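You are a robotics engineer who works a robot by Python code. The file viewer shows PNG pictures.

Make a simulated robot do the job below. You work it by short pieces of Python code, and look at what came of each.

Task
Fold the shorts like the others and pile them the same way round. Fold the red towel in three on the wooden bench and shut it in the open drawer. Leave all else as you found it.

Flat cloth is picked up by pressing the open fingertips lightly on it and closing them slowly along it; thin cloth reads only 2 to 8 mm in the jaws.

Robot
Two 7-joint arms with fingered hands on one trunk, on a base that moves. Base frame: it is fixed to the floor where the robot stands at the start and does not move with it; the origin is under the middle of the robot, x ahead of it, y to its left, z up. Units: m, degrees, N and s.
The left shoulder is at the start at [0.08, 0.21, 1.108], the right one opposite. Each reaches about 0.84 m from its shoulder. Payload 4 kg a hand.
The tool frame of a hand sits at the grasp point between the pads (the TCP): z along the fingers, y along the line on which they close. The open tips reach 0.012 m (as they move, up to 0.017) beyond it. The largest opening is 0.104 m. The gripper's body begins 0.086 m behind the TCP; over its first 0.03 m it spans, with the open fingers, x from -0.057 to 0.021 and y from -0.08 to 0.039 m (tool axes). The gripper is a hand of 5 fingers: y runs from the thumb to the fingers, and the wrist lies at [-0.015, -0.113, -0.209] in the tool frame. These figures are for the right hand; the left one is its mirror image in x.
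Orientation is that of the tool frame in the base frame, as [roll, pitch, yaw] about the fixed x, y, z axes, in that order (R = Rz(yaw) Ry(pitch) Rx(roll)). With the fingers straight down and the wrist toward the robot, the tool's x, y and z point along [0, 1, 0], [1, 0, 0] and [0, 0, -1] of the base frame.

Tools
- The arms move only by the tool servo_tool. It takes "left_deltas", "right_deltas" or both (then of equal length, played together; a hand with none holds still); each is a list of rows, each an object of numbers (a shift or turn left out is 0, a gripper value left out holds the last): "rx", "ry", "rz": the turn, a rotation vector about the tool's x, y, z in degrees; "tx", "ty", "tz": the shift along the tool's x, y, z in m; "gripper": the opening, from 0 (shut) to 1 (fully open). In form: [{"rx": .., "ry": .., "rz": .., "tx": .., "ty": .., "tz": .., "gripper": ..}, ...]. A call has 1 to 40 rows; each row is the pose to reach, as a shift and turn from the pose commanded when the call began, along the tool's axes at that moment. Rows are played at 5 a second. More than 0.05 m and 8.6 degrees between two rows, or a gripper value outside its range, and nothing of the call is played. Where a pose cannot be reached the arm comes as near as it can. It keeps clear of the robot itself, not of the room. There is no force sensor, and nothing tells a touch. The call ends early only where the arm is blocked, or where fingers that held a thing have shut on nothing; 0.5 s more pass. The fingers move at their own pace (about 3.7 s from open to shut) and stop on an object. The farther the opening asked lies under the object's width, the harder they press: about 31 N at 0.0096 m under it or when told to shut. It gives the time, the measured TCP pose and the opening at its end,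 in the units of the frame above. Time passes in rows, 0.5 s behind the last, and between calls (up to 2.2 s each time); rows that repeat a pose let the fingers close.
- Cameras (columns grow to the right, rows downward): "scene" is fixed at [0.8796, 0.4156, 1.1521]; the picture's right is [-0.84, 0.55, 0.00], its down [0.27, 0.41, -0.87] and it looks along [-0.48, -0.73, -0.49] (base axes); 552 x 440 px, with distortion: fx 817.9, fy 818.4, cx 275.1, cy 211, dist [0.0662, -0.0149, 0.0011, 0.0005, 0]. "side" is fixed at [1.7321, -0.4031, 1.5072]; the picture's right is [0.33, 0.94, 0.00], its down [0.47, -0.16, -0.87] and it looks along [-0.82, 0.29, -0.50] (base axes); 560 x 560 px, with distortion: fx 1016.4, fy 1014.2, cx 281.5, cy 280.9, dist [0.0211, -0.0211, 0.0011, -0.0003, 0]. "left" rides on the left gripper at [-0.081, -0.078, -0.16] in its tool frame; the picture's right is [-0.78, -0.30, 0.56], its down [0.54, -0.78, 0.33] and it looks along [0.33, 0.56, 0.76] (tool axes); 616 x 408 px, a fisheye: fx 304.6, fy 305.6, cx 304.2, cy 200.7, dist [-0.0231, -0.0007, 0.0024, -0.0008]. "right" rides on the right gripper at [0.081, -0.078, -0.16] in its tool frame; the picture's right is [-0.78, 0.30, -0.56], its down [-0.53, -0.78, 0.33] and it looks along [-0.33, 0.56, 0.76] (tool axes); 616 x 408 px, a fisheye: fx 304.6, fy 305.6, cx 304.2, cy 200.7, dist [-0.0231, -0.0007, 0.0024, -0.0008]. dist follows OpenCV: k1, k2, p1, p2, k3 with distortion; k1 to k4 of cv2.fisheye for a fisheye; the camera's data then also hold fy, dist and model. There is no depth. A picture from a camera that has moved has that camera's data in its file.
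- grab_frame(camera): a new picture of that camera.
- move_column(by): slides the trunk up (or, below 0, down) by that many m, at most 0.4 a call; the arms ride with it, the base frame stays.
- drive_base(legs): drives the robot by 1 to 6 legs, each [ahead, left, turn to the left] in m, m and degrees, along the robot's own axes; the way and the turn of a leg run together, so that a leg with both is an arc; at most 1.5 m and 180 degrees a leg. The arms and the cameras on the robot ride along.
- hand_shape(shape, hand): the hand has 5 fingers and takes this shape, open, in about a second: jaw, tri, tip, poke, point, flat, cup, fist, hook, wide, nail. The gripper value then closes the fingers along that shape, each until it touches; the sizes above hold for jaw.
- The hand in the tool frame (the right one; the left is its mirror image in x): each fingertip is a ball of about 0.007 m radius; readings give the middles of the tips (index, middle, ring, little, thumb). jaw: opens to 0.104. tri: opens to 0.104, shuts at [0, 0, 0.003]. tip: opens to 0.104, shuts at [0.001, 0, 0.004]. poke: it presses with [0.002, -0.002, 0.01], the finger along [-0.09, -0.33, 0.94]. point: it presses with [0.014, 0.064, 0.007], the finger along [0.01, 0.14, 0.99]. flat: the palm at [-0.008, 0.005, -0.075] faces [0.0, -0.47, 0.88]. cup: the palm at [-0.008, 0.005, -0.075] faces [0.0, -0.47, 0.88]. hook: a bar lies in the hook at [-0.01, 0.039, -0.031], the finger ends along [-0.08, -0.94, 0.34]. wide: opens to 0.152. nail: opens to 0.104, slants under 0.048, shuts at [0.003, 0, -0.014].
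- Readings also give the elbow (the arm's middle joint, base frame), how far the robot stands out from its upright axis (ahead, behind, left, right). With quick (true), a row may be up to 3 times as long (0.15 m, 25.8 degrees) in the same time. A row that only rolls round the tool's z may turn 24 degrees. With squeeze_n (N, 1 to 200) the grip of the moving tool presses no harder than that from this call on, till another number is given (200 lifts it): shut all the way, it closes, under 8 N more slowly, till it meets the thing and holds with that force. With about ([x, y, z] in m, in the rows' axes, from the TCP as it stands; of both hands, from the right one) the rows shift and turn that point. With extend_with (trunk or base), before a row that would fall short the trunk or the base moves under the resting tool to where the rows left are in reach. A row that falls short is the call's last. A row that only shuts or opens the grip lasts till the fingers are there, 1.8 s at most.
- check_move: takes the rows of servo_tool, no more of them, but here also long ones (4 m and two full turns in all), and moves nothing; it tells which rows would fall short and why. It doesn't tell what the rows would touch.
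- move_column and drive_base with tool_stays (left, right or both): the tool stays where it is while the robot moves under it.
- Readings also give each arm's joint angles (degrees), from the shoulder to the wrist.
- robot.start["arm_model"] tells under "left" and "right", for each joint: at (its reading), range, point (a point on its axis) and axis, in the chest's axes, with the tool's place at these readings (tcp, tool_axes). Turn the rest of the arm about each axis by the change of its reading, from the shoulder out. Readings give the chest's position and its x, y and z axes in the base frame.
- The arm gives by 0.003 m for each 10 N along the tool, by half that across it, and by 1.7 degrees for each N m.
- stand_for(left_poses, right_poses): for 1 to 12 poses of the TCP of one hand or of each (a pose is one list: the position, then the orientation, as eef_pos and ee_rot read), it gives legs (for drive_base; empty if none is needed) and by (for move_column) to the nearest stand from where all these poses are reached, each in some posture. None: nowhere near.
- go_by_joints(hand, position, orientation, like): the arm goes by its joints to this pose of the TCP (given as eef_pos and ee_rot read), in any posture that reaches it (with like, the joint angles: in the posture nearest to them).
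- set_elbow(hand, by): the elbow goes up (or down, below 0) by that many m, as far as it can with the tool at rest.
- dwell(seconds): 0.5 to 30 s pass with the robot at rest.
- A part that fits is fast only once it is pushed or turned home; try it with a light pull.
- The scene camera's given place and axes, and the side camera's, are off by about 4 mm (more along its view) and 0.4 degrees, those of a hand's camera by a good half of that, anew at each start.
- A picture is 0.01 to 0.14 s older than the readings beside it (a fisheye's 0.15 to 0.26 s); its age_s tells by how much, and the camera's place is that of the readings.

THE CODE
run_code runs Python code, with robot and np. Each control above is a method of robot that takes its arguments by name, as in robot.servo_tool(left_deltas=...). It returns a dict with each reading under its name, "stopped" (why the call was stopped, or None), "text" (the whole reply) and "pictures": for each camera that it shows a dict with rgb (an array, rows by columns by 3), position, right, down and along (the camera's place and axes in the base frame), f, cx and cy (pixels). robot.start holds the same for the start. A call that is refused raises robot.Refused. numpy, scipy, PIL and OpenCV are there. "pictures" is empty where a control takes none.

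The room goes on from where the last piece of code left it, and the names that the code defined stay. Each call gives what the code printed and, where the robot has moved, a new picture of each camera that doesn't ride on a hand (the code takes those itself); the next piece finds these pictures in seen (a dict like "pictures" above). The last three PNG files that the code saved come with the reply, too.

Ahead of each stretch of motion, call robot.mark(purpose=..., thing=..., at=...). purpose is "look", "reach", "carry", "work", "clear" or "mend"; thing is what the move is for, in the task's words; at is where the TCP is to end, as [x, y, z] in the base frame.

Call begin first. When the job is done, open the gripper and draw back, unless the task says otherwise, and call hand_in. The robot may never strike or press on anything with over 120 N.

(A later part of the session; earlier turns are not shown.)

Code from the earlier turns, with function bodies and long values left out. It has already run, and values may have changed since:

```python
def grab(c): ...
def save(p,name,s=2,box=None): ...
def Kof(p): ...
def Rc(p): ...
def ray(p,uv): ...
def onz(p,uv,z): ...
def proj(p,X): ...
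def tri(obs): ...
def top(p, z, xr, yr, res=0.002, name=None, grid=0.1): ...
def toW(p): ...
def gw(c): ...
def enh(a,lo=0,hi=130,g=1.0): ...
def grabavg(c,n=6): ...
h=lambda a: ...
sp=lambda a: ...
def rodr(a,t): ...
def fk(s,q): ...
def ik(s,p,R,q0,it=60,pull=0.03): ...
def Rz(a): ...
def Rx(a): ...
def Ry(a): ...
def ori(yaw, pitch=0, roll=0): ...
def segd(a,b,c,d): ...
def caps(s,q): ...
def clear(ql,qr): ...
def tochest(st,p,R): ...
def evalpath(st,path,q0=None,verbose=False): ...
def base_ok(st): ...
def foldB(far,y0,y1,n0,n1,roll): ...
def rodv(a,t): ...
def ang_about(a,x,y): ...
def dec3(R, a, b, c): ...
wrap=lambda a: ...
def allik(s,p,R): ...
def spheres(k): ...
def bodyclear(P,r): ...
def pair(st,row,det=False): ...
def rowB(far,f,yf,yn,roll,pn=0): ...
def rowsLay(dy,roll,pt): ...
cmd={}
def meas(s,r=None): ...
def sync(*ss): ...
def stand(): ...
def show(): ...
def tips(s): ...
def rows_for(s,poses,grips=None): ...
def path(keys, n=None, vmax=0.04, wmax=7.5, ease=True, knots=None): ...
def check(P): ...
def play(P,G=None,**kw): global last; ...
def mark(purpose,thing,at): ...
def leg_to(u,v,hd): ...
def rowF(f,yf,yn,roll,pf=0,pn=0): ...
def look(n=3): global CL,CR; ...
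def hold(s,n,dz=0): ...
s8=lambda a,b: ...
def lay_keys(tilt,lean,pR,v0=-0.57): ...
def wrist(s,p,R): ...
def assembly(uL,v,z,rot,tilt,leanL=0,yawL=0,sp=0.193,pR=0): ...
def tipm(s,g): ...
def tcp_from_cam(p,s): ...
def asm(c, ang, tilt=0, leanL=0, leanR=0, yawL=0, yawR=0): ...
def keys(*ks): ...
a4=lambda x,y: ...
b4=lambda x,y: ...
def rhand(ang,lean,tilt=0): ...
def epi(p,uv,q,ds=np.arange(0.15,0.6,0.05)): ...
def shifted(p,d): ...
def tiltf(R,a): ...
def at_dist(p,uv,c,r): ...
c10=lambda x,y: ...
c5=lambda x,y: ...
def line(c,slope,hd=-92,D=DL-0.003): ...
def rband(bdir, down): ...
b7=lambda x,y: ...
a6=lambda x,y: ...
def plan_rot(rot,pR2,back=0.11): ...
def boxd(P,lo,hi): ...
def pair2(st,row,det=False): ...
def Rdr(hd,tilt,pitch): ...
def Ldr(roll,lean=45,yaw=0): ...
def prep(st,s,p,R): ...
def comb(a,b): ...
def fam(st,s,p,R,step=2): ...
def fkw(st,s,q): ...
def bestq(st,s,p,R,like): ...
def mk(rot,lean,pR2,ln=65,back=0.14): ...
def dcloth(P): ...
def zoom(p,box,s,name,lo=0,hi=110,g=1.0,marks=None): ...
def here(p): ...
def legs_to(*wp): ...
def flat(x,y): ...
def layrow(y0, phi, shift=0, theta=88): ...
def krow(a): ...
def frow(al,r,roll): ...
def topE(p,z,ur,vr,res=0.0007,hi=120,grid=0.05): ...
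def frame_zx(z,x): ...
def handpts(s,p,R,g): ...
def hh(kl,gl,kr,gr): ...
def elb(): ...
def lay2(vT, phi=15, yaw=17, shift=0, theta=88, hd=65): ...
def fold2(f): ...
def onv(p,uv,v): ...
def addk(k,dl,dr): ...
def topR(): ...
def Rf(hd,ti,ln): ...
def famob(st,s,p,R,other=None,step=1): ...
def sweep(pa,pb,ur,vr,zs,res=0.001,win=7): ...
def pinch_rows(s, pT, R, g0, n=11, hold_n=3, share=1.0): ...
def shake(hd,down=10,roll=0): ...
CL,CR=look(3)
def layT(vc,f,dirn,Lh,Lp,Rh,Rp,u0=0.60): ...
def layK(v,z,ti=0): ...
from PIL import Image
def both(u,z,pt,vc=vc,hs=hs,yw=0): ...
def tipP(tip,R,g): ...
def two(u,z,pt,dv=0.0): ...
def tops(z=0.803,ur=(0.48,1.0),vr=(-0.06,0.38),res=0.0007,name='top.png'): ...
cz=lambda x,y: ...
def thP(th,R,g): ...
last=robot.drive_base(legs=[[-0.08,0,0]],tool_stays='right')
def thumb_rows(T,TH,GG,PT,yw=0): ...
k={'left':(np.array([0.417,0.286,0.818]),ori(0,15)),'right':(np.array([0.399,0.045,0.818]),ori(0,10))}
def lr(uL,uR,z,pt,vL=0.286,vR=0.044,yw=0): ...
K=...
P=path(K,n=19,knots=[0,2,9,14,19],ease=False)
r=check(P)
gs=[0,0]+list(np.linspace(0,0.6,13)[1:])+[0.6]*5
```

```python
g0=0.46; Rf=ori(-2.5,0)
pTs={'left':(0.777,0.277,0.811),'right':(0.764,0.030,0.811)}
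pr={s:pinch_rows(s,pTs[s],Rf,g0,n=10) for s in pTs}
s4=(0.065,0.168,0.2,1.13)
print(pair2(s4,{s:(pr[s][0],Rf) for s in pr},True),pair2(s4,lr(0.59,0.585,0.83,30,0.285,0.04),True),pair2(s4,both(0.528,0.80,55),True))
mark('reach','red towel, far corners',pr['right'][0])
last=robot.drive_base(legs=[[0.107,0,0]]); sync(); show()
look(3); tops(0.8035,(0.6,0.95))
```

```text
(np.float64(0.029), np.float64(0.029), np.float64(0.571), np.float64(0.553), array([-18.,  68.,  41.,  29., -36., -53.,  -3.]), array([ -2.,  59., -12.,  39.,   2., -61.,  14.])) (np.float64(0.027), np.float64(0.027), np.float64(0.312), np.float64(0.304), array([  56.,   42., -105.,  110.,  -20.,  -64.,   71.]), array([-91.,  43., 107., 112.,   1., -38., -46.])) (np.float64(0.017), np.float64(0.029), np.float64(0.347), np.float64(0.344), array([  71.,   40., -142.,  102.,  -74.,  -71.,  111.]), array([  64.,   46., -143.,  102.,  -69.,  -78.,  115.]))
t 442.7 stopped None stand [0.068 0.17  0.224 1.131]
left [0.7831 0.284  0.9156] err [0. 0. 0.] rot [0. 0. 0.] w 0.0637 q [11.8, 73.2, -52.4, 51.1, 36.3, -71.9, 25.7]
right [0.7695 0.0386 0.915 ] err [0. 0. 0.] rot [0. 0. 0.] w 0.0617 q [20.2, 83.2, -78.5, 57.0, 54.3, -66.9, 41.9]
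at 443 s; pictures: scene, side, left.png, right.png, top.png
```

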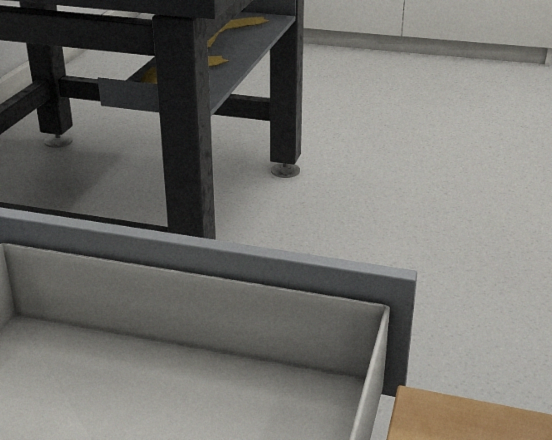

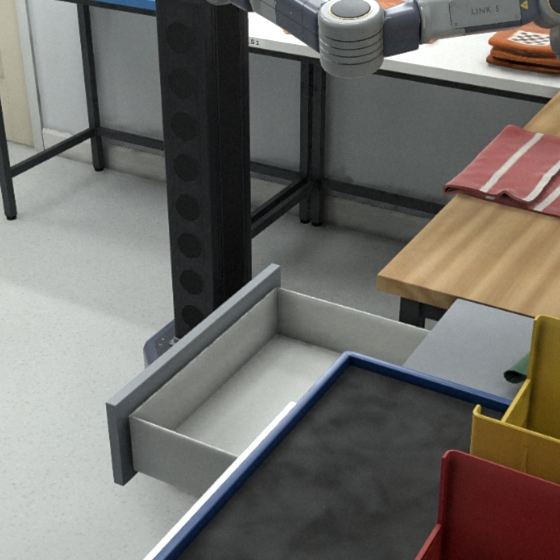

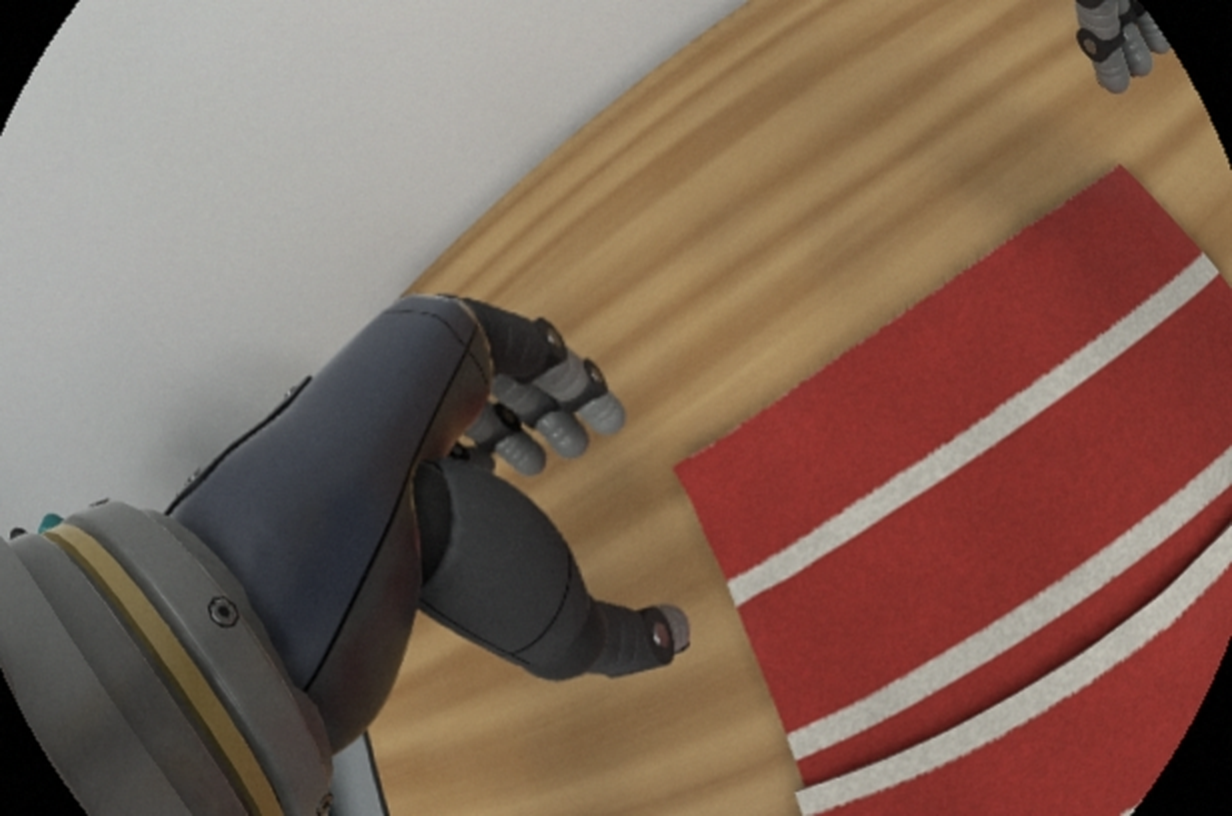

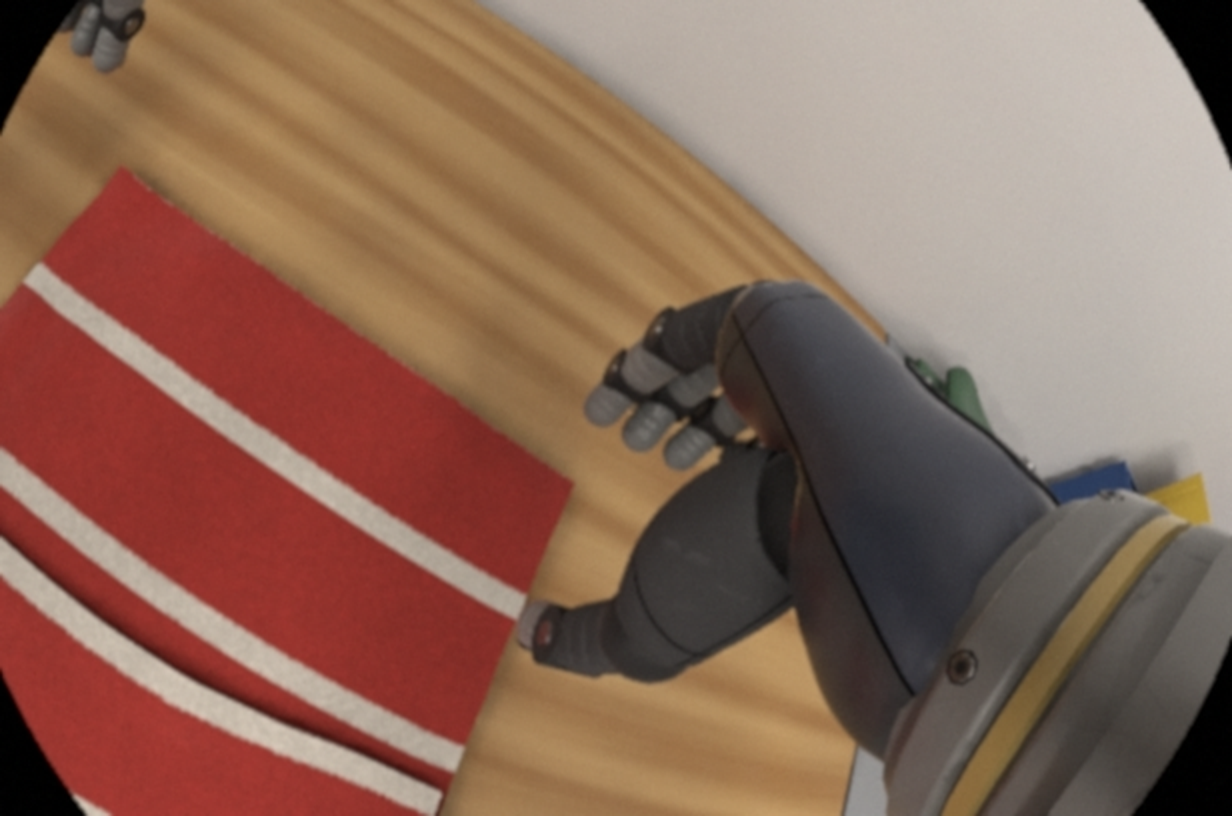

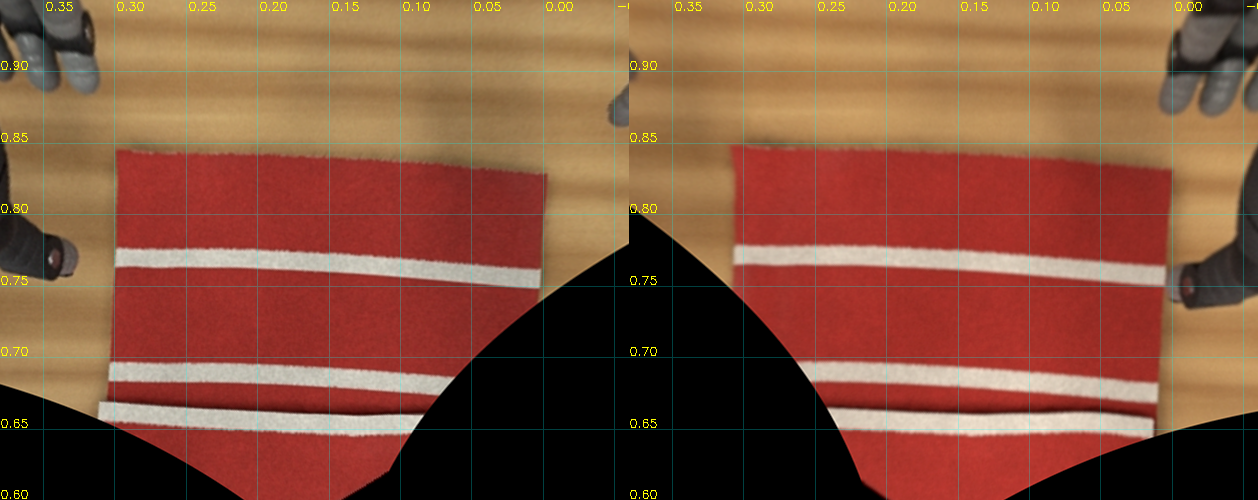

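```python
pTs={'left':(0.774,0.276,0.8108),'right':(0.761,0.030,0.8108)}
pr={s:pinch_rows(s,pTs[s],Rf,g0,n=10) for s in pTs}
P=path(keys({s:(pr[s][0]+[0,0,0.022],Rf) for s in pr},{s:(pr[s][0],Rf) for s in pr}),n=9,knots=[0,5,9]); r=check(P)
if 'every row' in r['text']:
    mark('reach','red towel, far corners',pr['right'][0])
    play(P,{'left':g0,'right':g0}); show()
    play({s:pr[s][1] for s in pr},{s:pr[s][2] for s in pr}); show(); print(last['left_fingertips'],last['right_fingertips']); look(3)
```

```text
every row is in reach
left fingertips at the last pose, as now bent (base frame): [[0.463, 0.754, 0.807], [0.453, 0.768, 0.807], [0.443, 0.781, 0.811], [0.436, 0.794, 0.823], [0.399, 0.711, 0.808]]
right fingertips at the last pose, as now bent (base frame): [[0.607, 0.569, 0.807], [0.618, 0.556, 0.807], [0.628, 0.543, 0.811], [0.639, 0.532, 0.823], [0.55, 0.517, 0.808]]
t 445.0 stopped None stand [0.068 0.17  0.22  1.132]
left [0.806  0.274  0.8141] err [ 0.1 -0.6  3.3] rot [-0.1 -0.3 -0.1] w 0.0472 q [5.3, 67.6, -52.5, 35.2, 33.3, -55.6, 23.3]
right [0.7934 0.0287 0.8152] err [0.5 0.1 4.4] rot [ 0.2 -0.2  0.2] w 0.0475 q [15.6, 74.1, -80.7, 43.6, 50.3, -53.3, 38.4]
t 448.1 stopped None stand [0.068 0.17  0.203 1.131]
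left [0.7824 0.274  0.814 ] err [ 0.4 -1.6  3.2] rot [-0.2 -0.5 -0.2] w 0.0073 q [10.2, 64.3, -55.7, 46.1, 32.0, -59.5, 27.7]
right [0.7699 0.0297 0.8145] err [0.9 0.  3.7] rot [ 0.3 -0.3  0.2] w 0.0069 q [20.1, 72.7, -81.9, 53.0, 46.9, -56.2, 43.3]
[[-0.0045, 0.0148, 0.0045], [0.0111, 0.0097, 0.0041], [0.0278, 0.0058, -0.0006], [0.0429, 0.0075, -0.0112], [-0.0032, -0.0024, -0.0007]] [[0.0038, 0.0116, 0.0033], [-0.0112, 0.0094, 0.0016], [-0.0266, 0.0046, 0.001], [-0.0436, 0.0078, -0.0123], [-0.0007, -0.0032, -0.0002]]
at 448 s; pictures: scene, side, left.png, right.png
```

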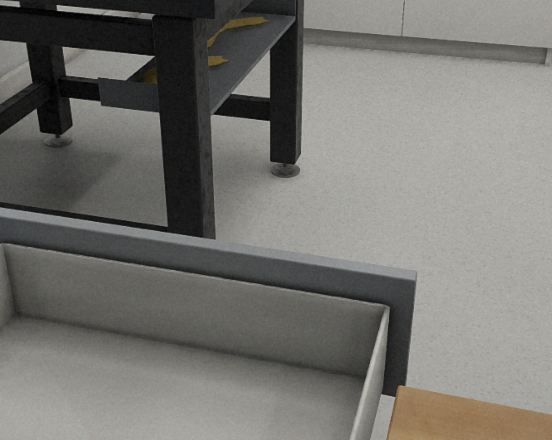

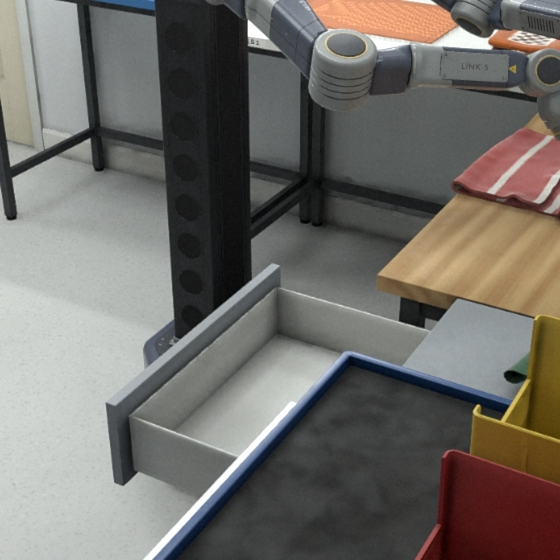

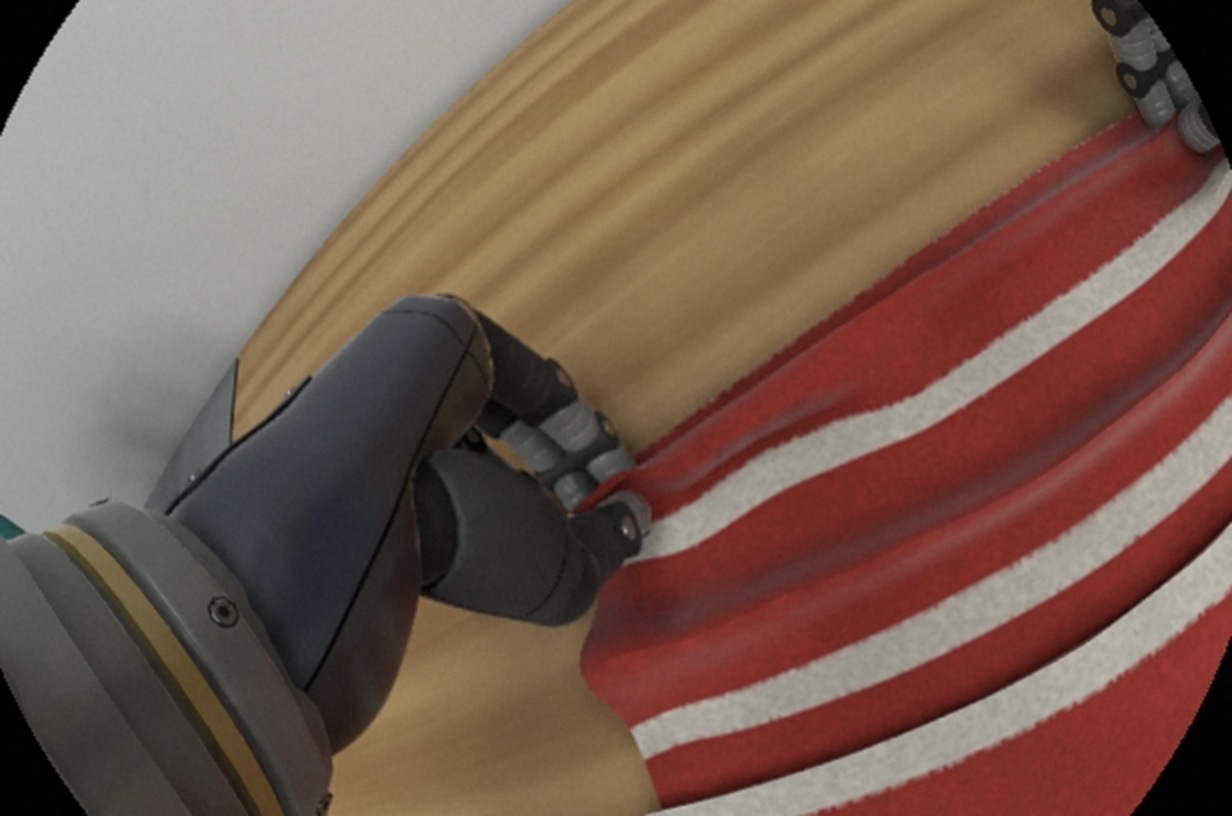

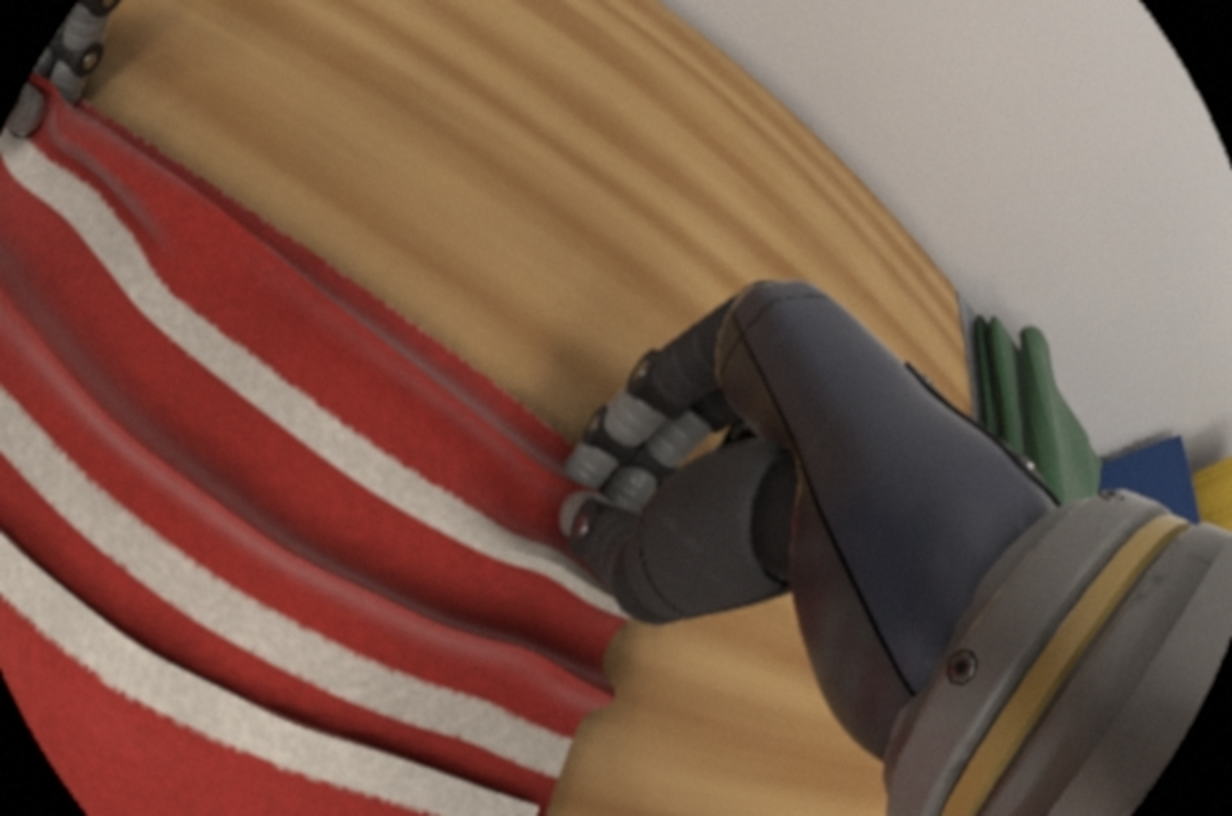

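```python
look(4)
a=zoom(CL,(260,190,380,310),5,'zl.png',0,170); b=zoom(CR,(240,190,360,310),5,'zr.png',0,170)
zoom(CL,(540,10,616,110),6,'z3.png',0,170); zoom(CR,(0,0,76,100),6,'z4.png',0,170)
im=np.vstack([np.hstack([np.array(Image.open('zl.png')),np.array(Image.open('z4.png'))]),np.hstack([np.array(Image.open('zr.png')),np.array(Image.open('z3.png'))])]); Image.fromarray(im).save('z.png')
CS=grabavg('side',4); _=zoom(CS,(420,100,560,230),7,'zs.png',0,220)
tops(0.806,(0.6,0.9),res=0.0006)
```

```text
at 448 s; pictures: z.png, zs.png, top.png
```

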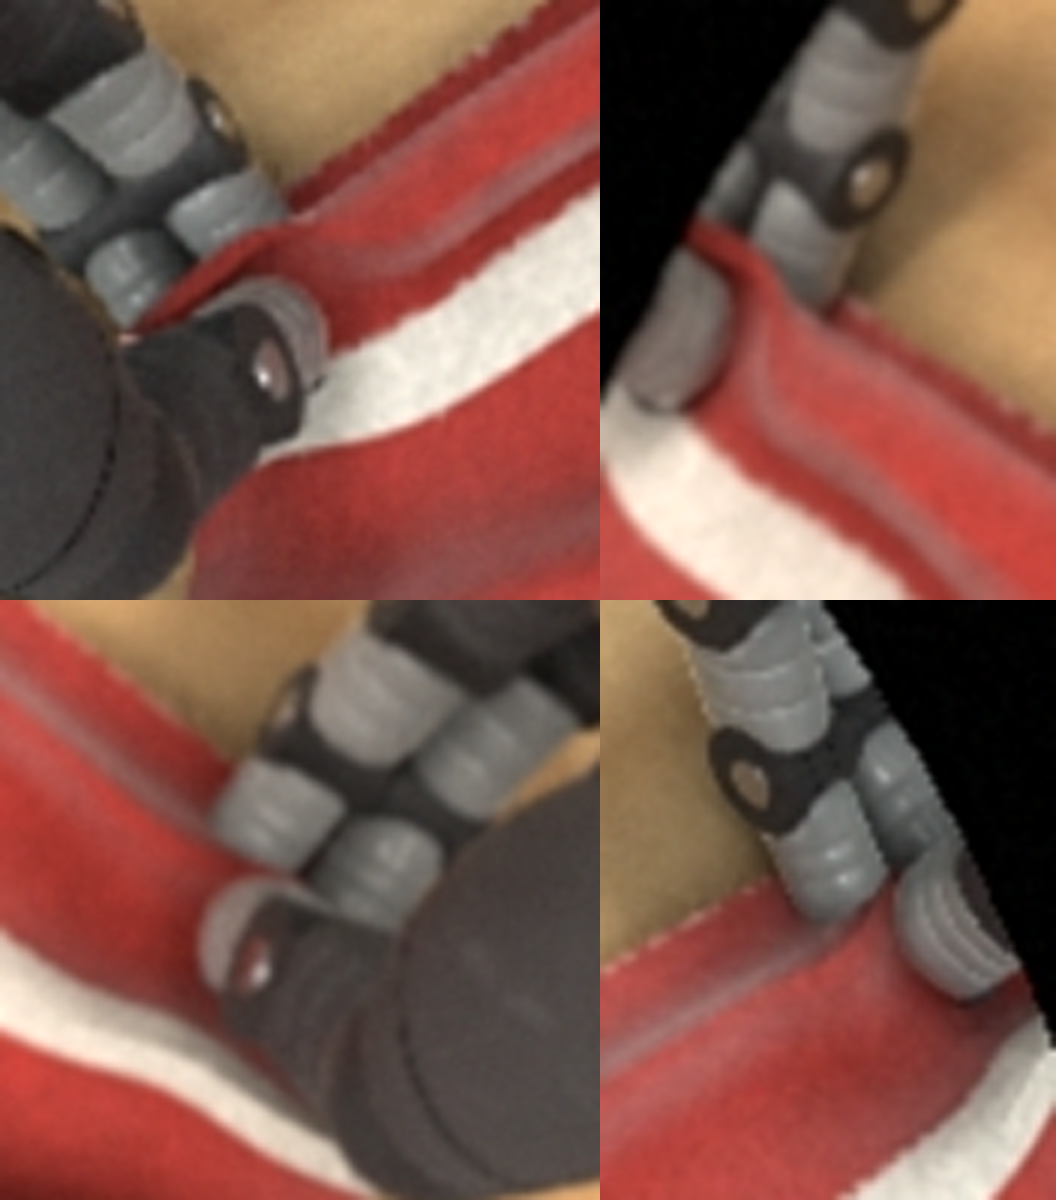

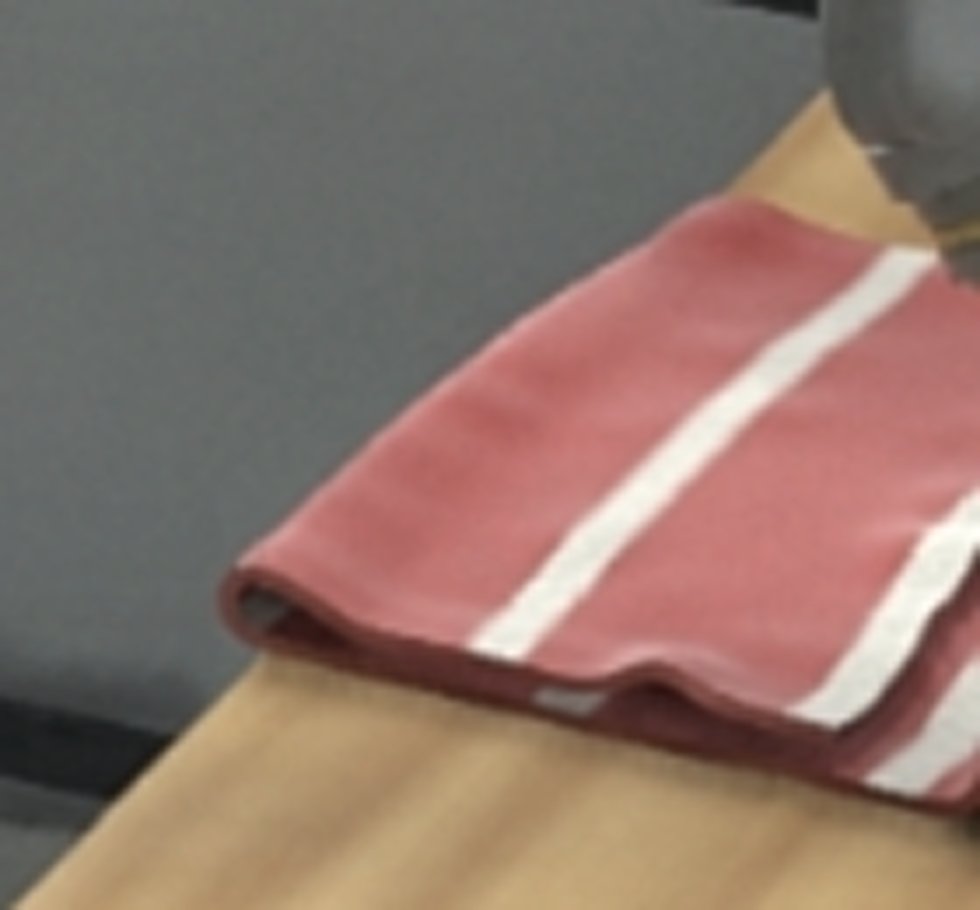

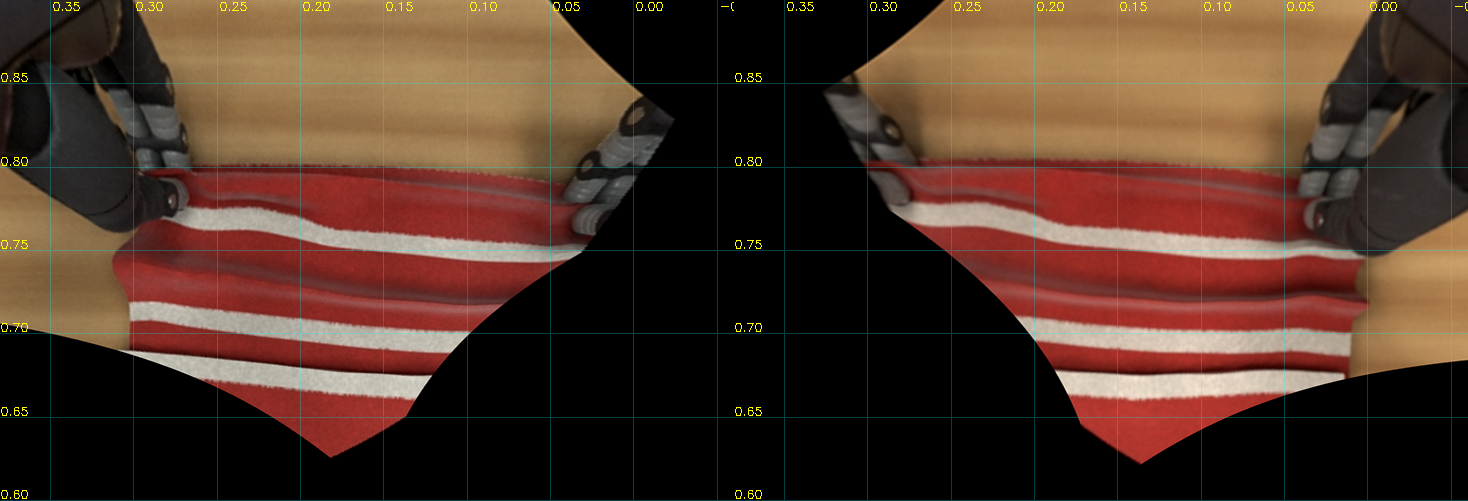

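```python
K=keys(lr(0.778,0.766,0.835,0,0.275,0.030,-2.5),lr(0.758,0.750,0.866,3,0.276,0.031,-2.5))
P=path(K,n=7,ease=False)
mark('work','red towel, second fold',[0.59,0.04,0.835])
play(P,{'left':0,'right':0}); show(); print(last['left_fingertips'],last['right_fingertips']); look(3)
```

```text
t 450.0 stopped None stand [0.068 0.17  0.22  1.132]
left [0.7582 0.2758 0.8664] err [ 0.2 -0.2  0.4] rot [-0.1 -0.2 -0.2] w 0.0053 q [15.7, 63.4, -55.5, 62.0, 29.0, -68.5, 31.4]
right [0.75   0.0308 0.8656] err [-0.  -0.2 -0.4] rot [ 0.1  0.3 -0.2] w 0.003 q [25.3, 76.3, -82.0, 65.8, 45.4, -62.8, 48.9]
[[-0.0052, 0.0154, 0.0045], [0.0116, 0.0091, 0.0032], [0.0286, 0.0054, 0.0002], [0.0432, 0.0073, -0.0121], [-0.0038, -0.0012, 0.0008]] [[0.0102, 0.0113, 0.0041], [-0.0101, 0.0073, 0.003], [-0.0273, 0.0034, 0.0012], [-0.043, 0.0046, -0.0113], [0.0018, -0.0013, 0.0002]]
at 450 s; pictures: scene, side, left.png, right.png
```

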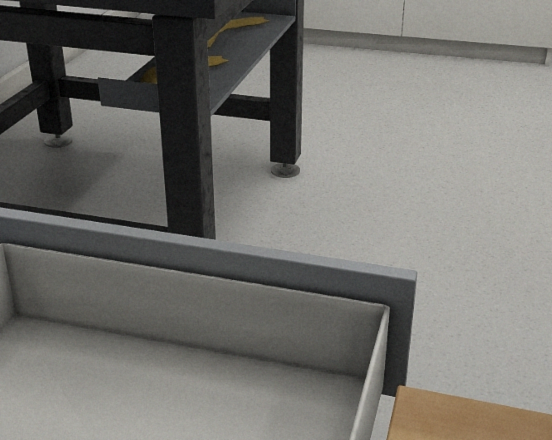

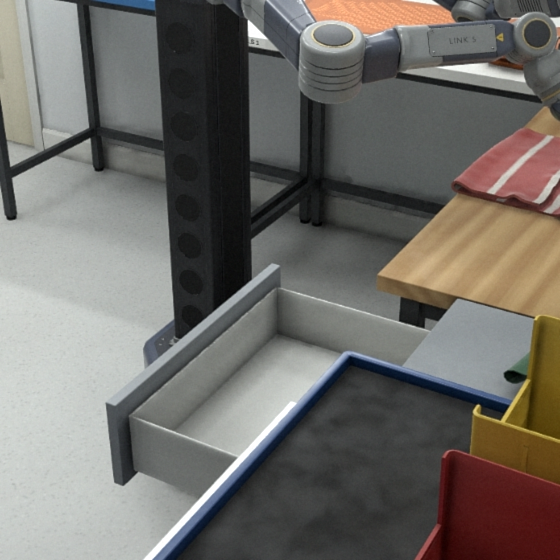

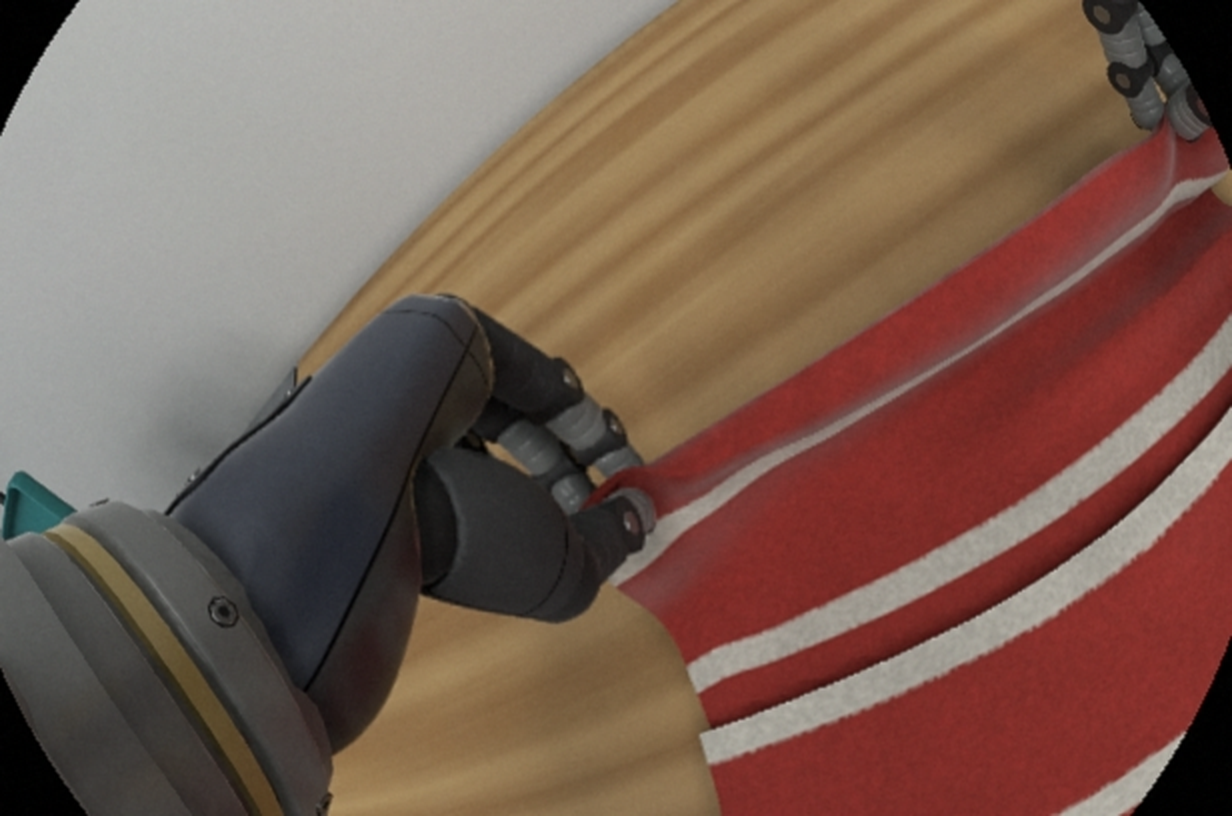

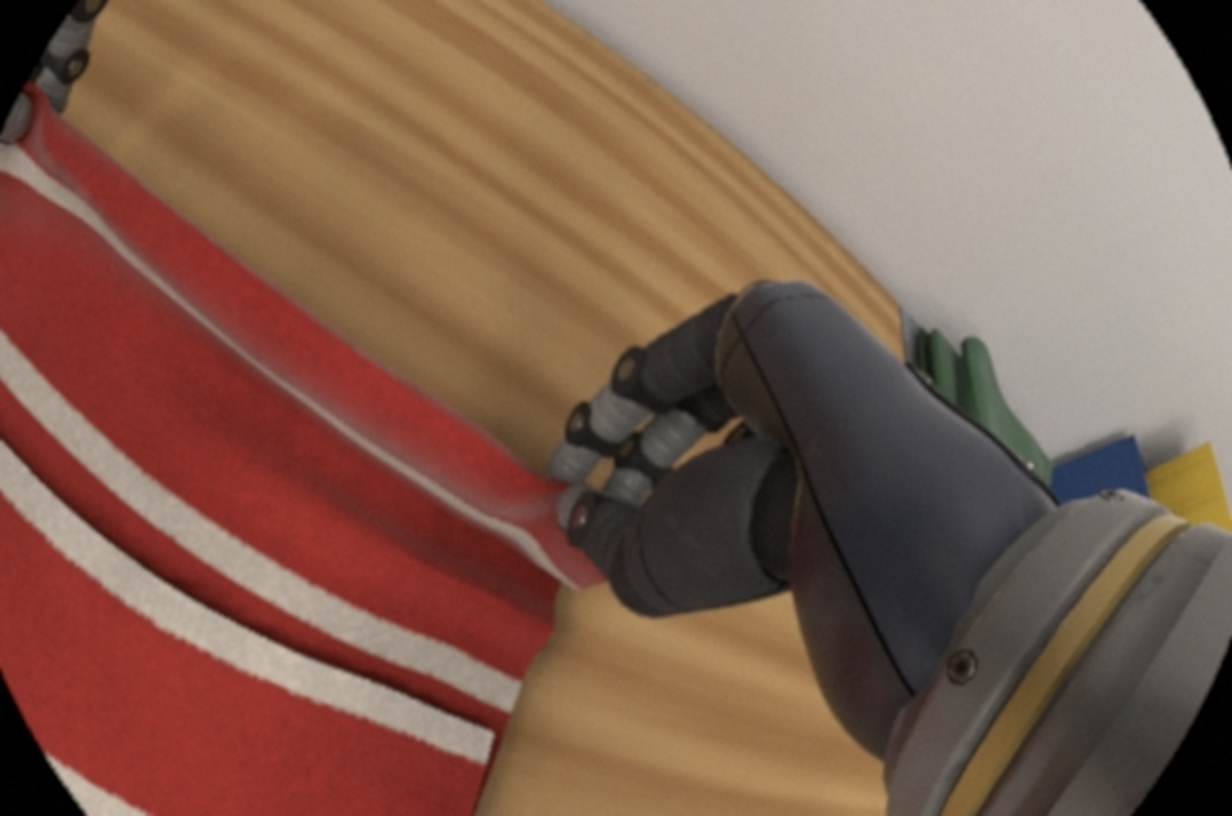

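```python
K=keys({'left':(np.array([0.705,0.279,0.888]),ori(-2.5,10)),'right':(np.array([0.69,0.035,0.895]),ori(-2.5,10))},
       {'left':(np.array([0.648,0.282,0.872]),ori(-2.5,20)),'right':(np.array([0.625,0.038,0.876]),ori(-2.5,20))},
       {'left':(np.array([0.611,0.284,0.842]),ori(-2.5,30)),'right':(np.array([0.586,0.040,0.842]),ori(-2.5,30))})
P=path(K,vmax=0.018); r=check(P); print(len(P['left']))
if 'every row' in r['text']:
    mark('work','red towel, second fold',K['right'][-1][0])
    play(P,{'left':0,'right':0}); show(); print(last['left_fingertips'],last['right_fingertips']); look(3)
    CS=grabavg('side',4); _=zoom(CS,(420,100,560,230),7,'zs.png',0,220)
```

```text
every row is in reach
left fingertips at the last pose, as now bent (base frame): [[0.291, 0.621, 0.845], [0.276, 0.63, 0.844], [0.262, 0.64, 0.844], [0.249, 0.649, 0.856], [0.278, 0.611, 0.841]]
right fingertips at the last pose, as now bent (base frame): [[0.42, 0.429, 0.844], [0.43, 0.411, 0.843], [0.437, 0.395, 0.843], [0.442, 0.379, 0.855], [0.415, 0.415, 0.841]]
13
t 453.1 stopped None stand [0.068 0.17  0.22  1.13 ]
left [0.6112 0.2837 0.8422] err [ 0.2 -0.3  0.2] rot [-0.1  0.1 -0. ] w 0.0046 q [56.6, 20.9, -85.3, 109.2, -16.8, -53.6, 40.2]
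right [0.5866 0.0401 0.8419] err [ 0.6  0.1 -0.1] rot [-0.1  0.  -0.1] w 0.003 q [50.7, 58.0, -111.8, 113.7, -15.3, -73.2, 87.6]
[[-0.0048, 0.0155, 0.0046], [0.0121, 0.0096, 0.0031], [0.0279, 0.004, -0.0005], [0.043, 0.006, -0.0127], [-0.0042, 0.0002, -0.0011]] [[0.0102, 0.0113, 0.0041], [-0.0101, 0.0073, 0.003], [-0.0273, 0.0034, 0.0012], [-0.043, 0.0046, -0.0113], [0.0018, -0.0013, 0.0002]]
at 453 s; pictures: scene, side, left.png, right.png, zs.png
```

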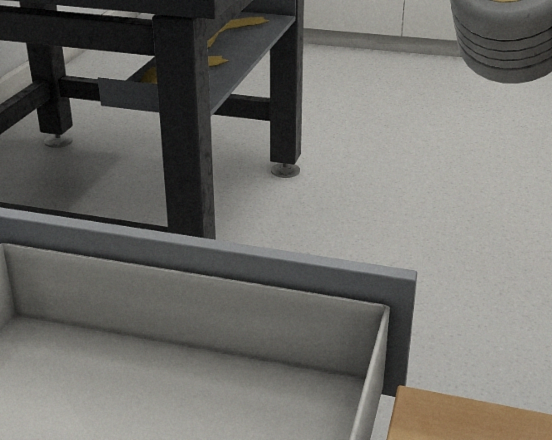

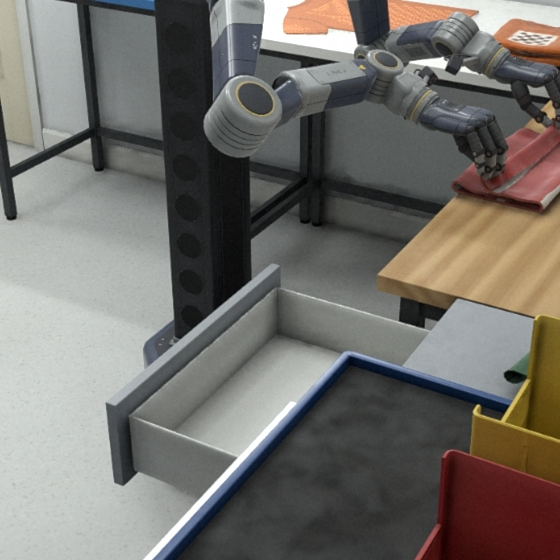

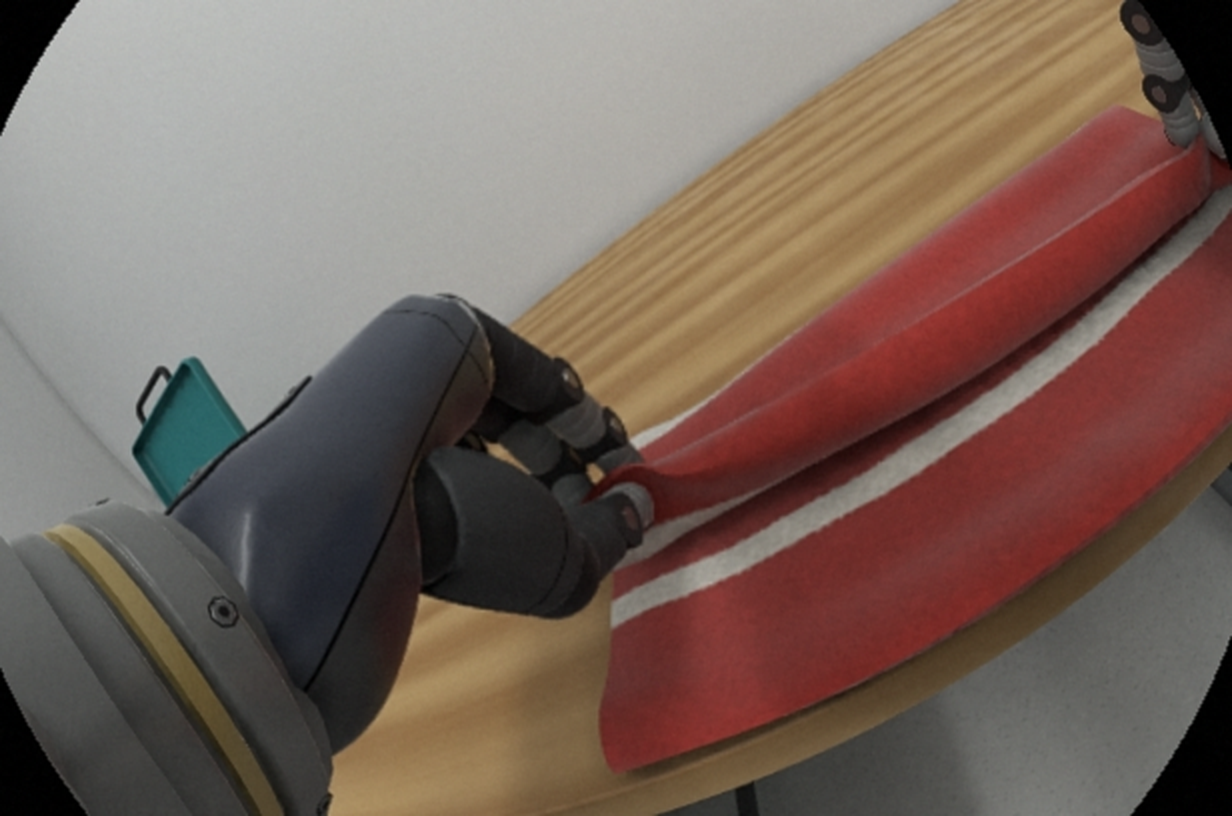

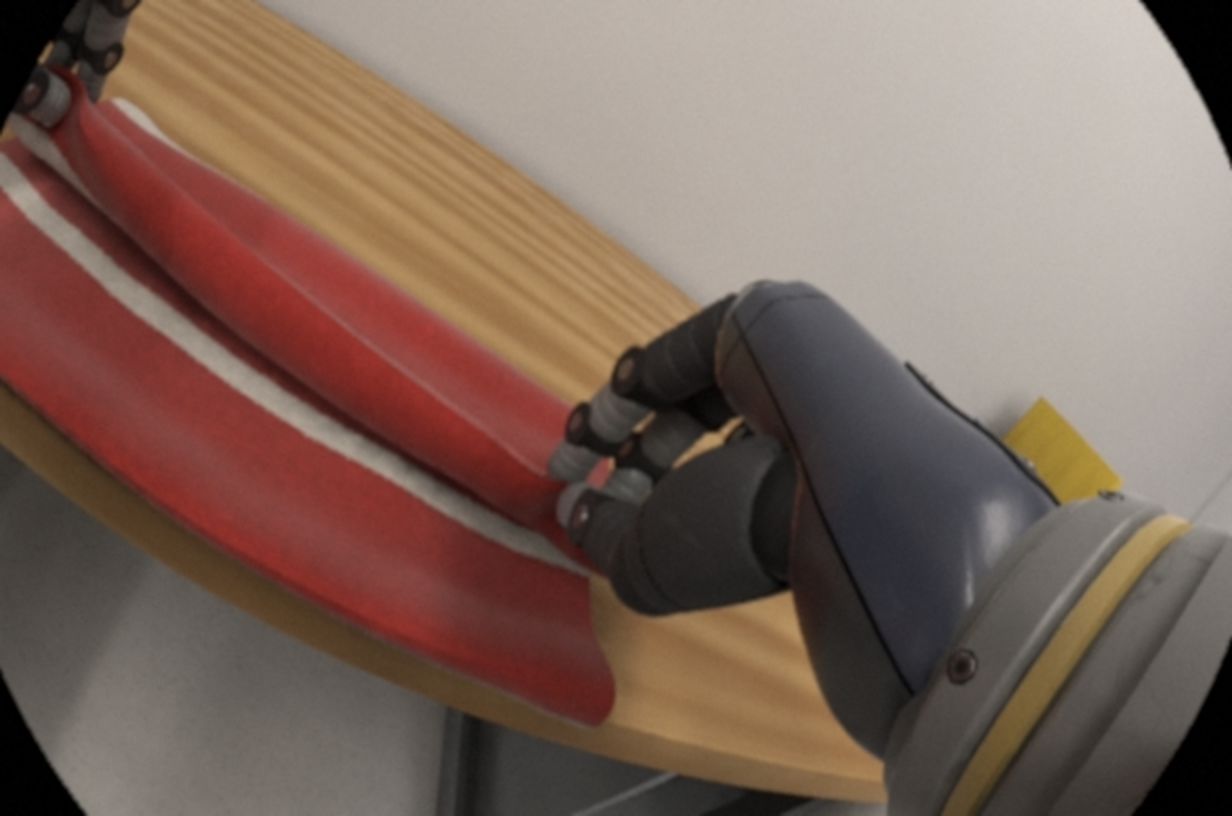

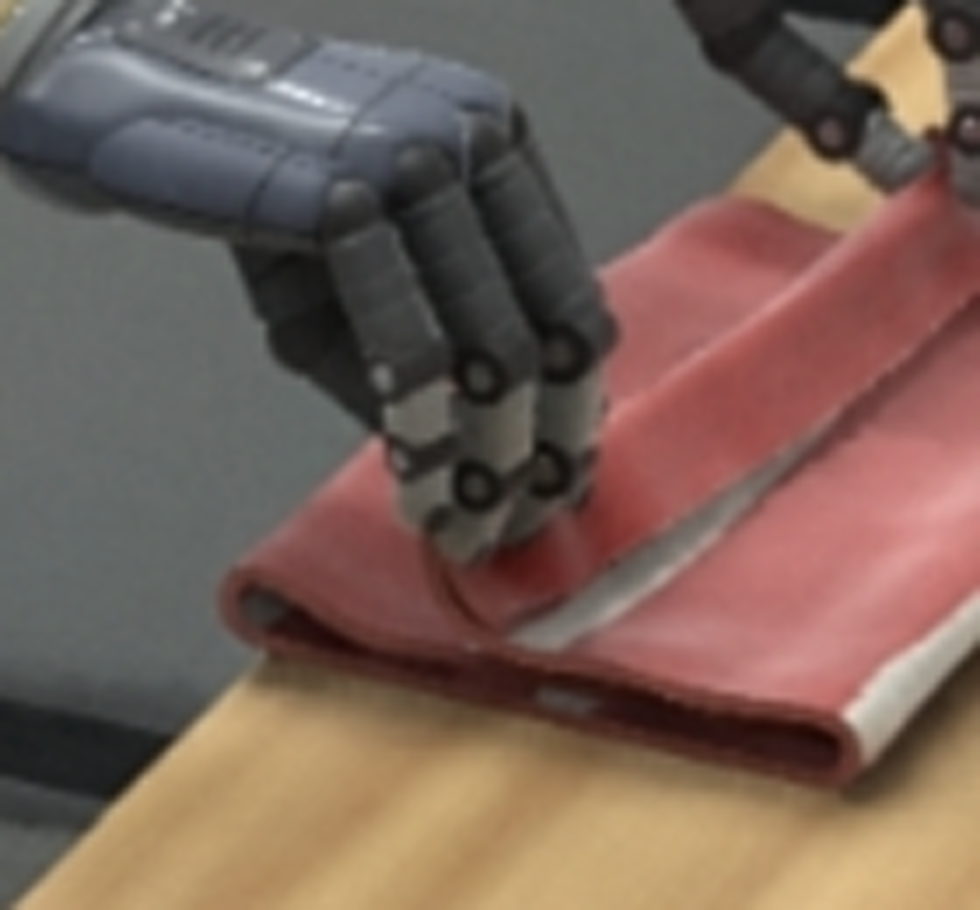

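```python
cz=lambda x,y:((x+0.5)/7-0.5+420,(y+0.5)/7-0.5+100)
# side camera, shifted so that the bench edge reads 0.542
for nm,px in (('edge',(262,655)),('E1 tip',(219,603)),('E1 top',(245,566)),('E2 tip',(860,752)),('E2 top',(845,712)),('bottom',(835,783)),('stripe4',(565,700)),('stripe6',(535,645))):
    print(nm,onv(CS,np.array([cz(*px)]),0.027).round(4))
tops(0.815,(0.5,0.78),res=0.0006)
```

```text
edge [0.536 0.027 0.804]
E1 tip [0.524 0.027 0.814]
E1 top [0.53  0.027 0.825]
E2 tip [0.678 0.027 0.812]
E2 top [0.673 0.027 0.821]
bottom [0.673 0.027 0.803]
stripe4 [0.609 0.027 0.809]
stripe6 [0.601 0.027 0.821]
at 453 s; pictures: top.png
```

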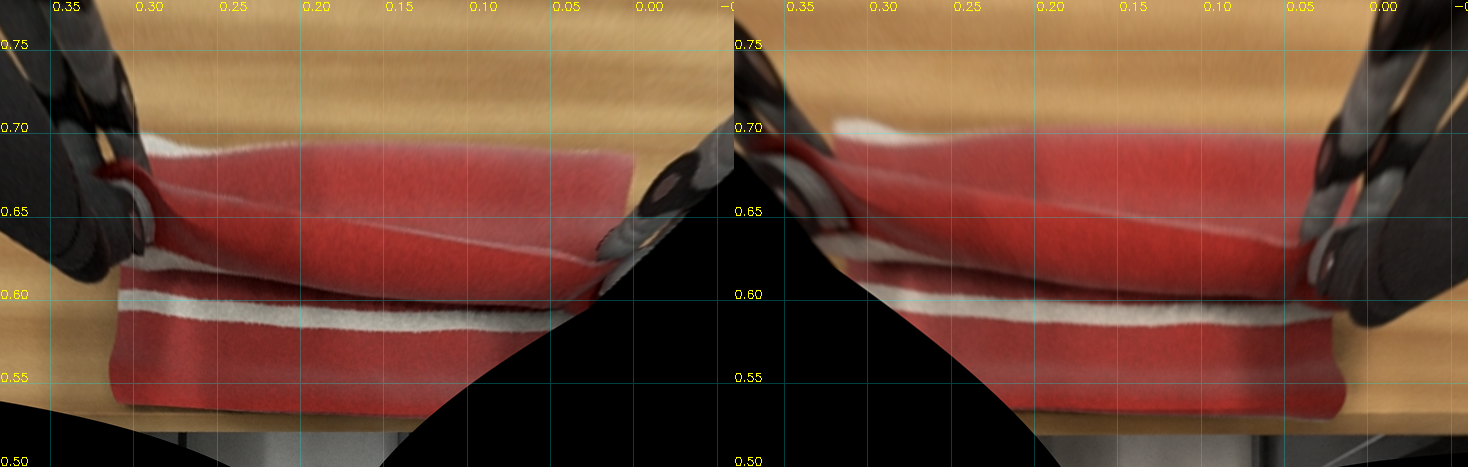

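```python
P={};G_={}
for s in ('left','right'):
    p,R=cmd[s]; th=p+R@np.array([0,-0.008,0.003])
    P[s],G_[s]=thumb_rows([0,4,9],[th,th+[-0.003,0,0],th+[-0.022,0.001,-0.002]],[0,0.2,0.42],[30,24,12],-2.5)
mark('clear','red towel, second fold',P['right'][-1][0])
play(P,G_); show(); look(3); CS=grabavg('side',4); _=zoom(CS,(420,100,560,230),7,'zs.png',0,220)
```

```text
t 455.4 stopped None stand [0.068 0.17  0.224 1.131]
left [0.6121 0.284  0.8427] err [-0.  -0.   0.2] rot [ 0.  0. -0.] w 0.0436 q [38.8, 38.0, -70.6, 104.8, 7.5, -75.5, 39.7]
right [0.5868 0.0399 0.8419] err [-0.3 -0.1 -0.6] rot [ 0.   0.1 -0.1] w 0.0426 q [45.2, 64.9, -98.0, 110.3, 17.0, -75.7, 74.8]
at 455 s; pictures: scene, side, left.png, right.png, zs.png
```

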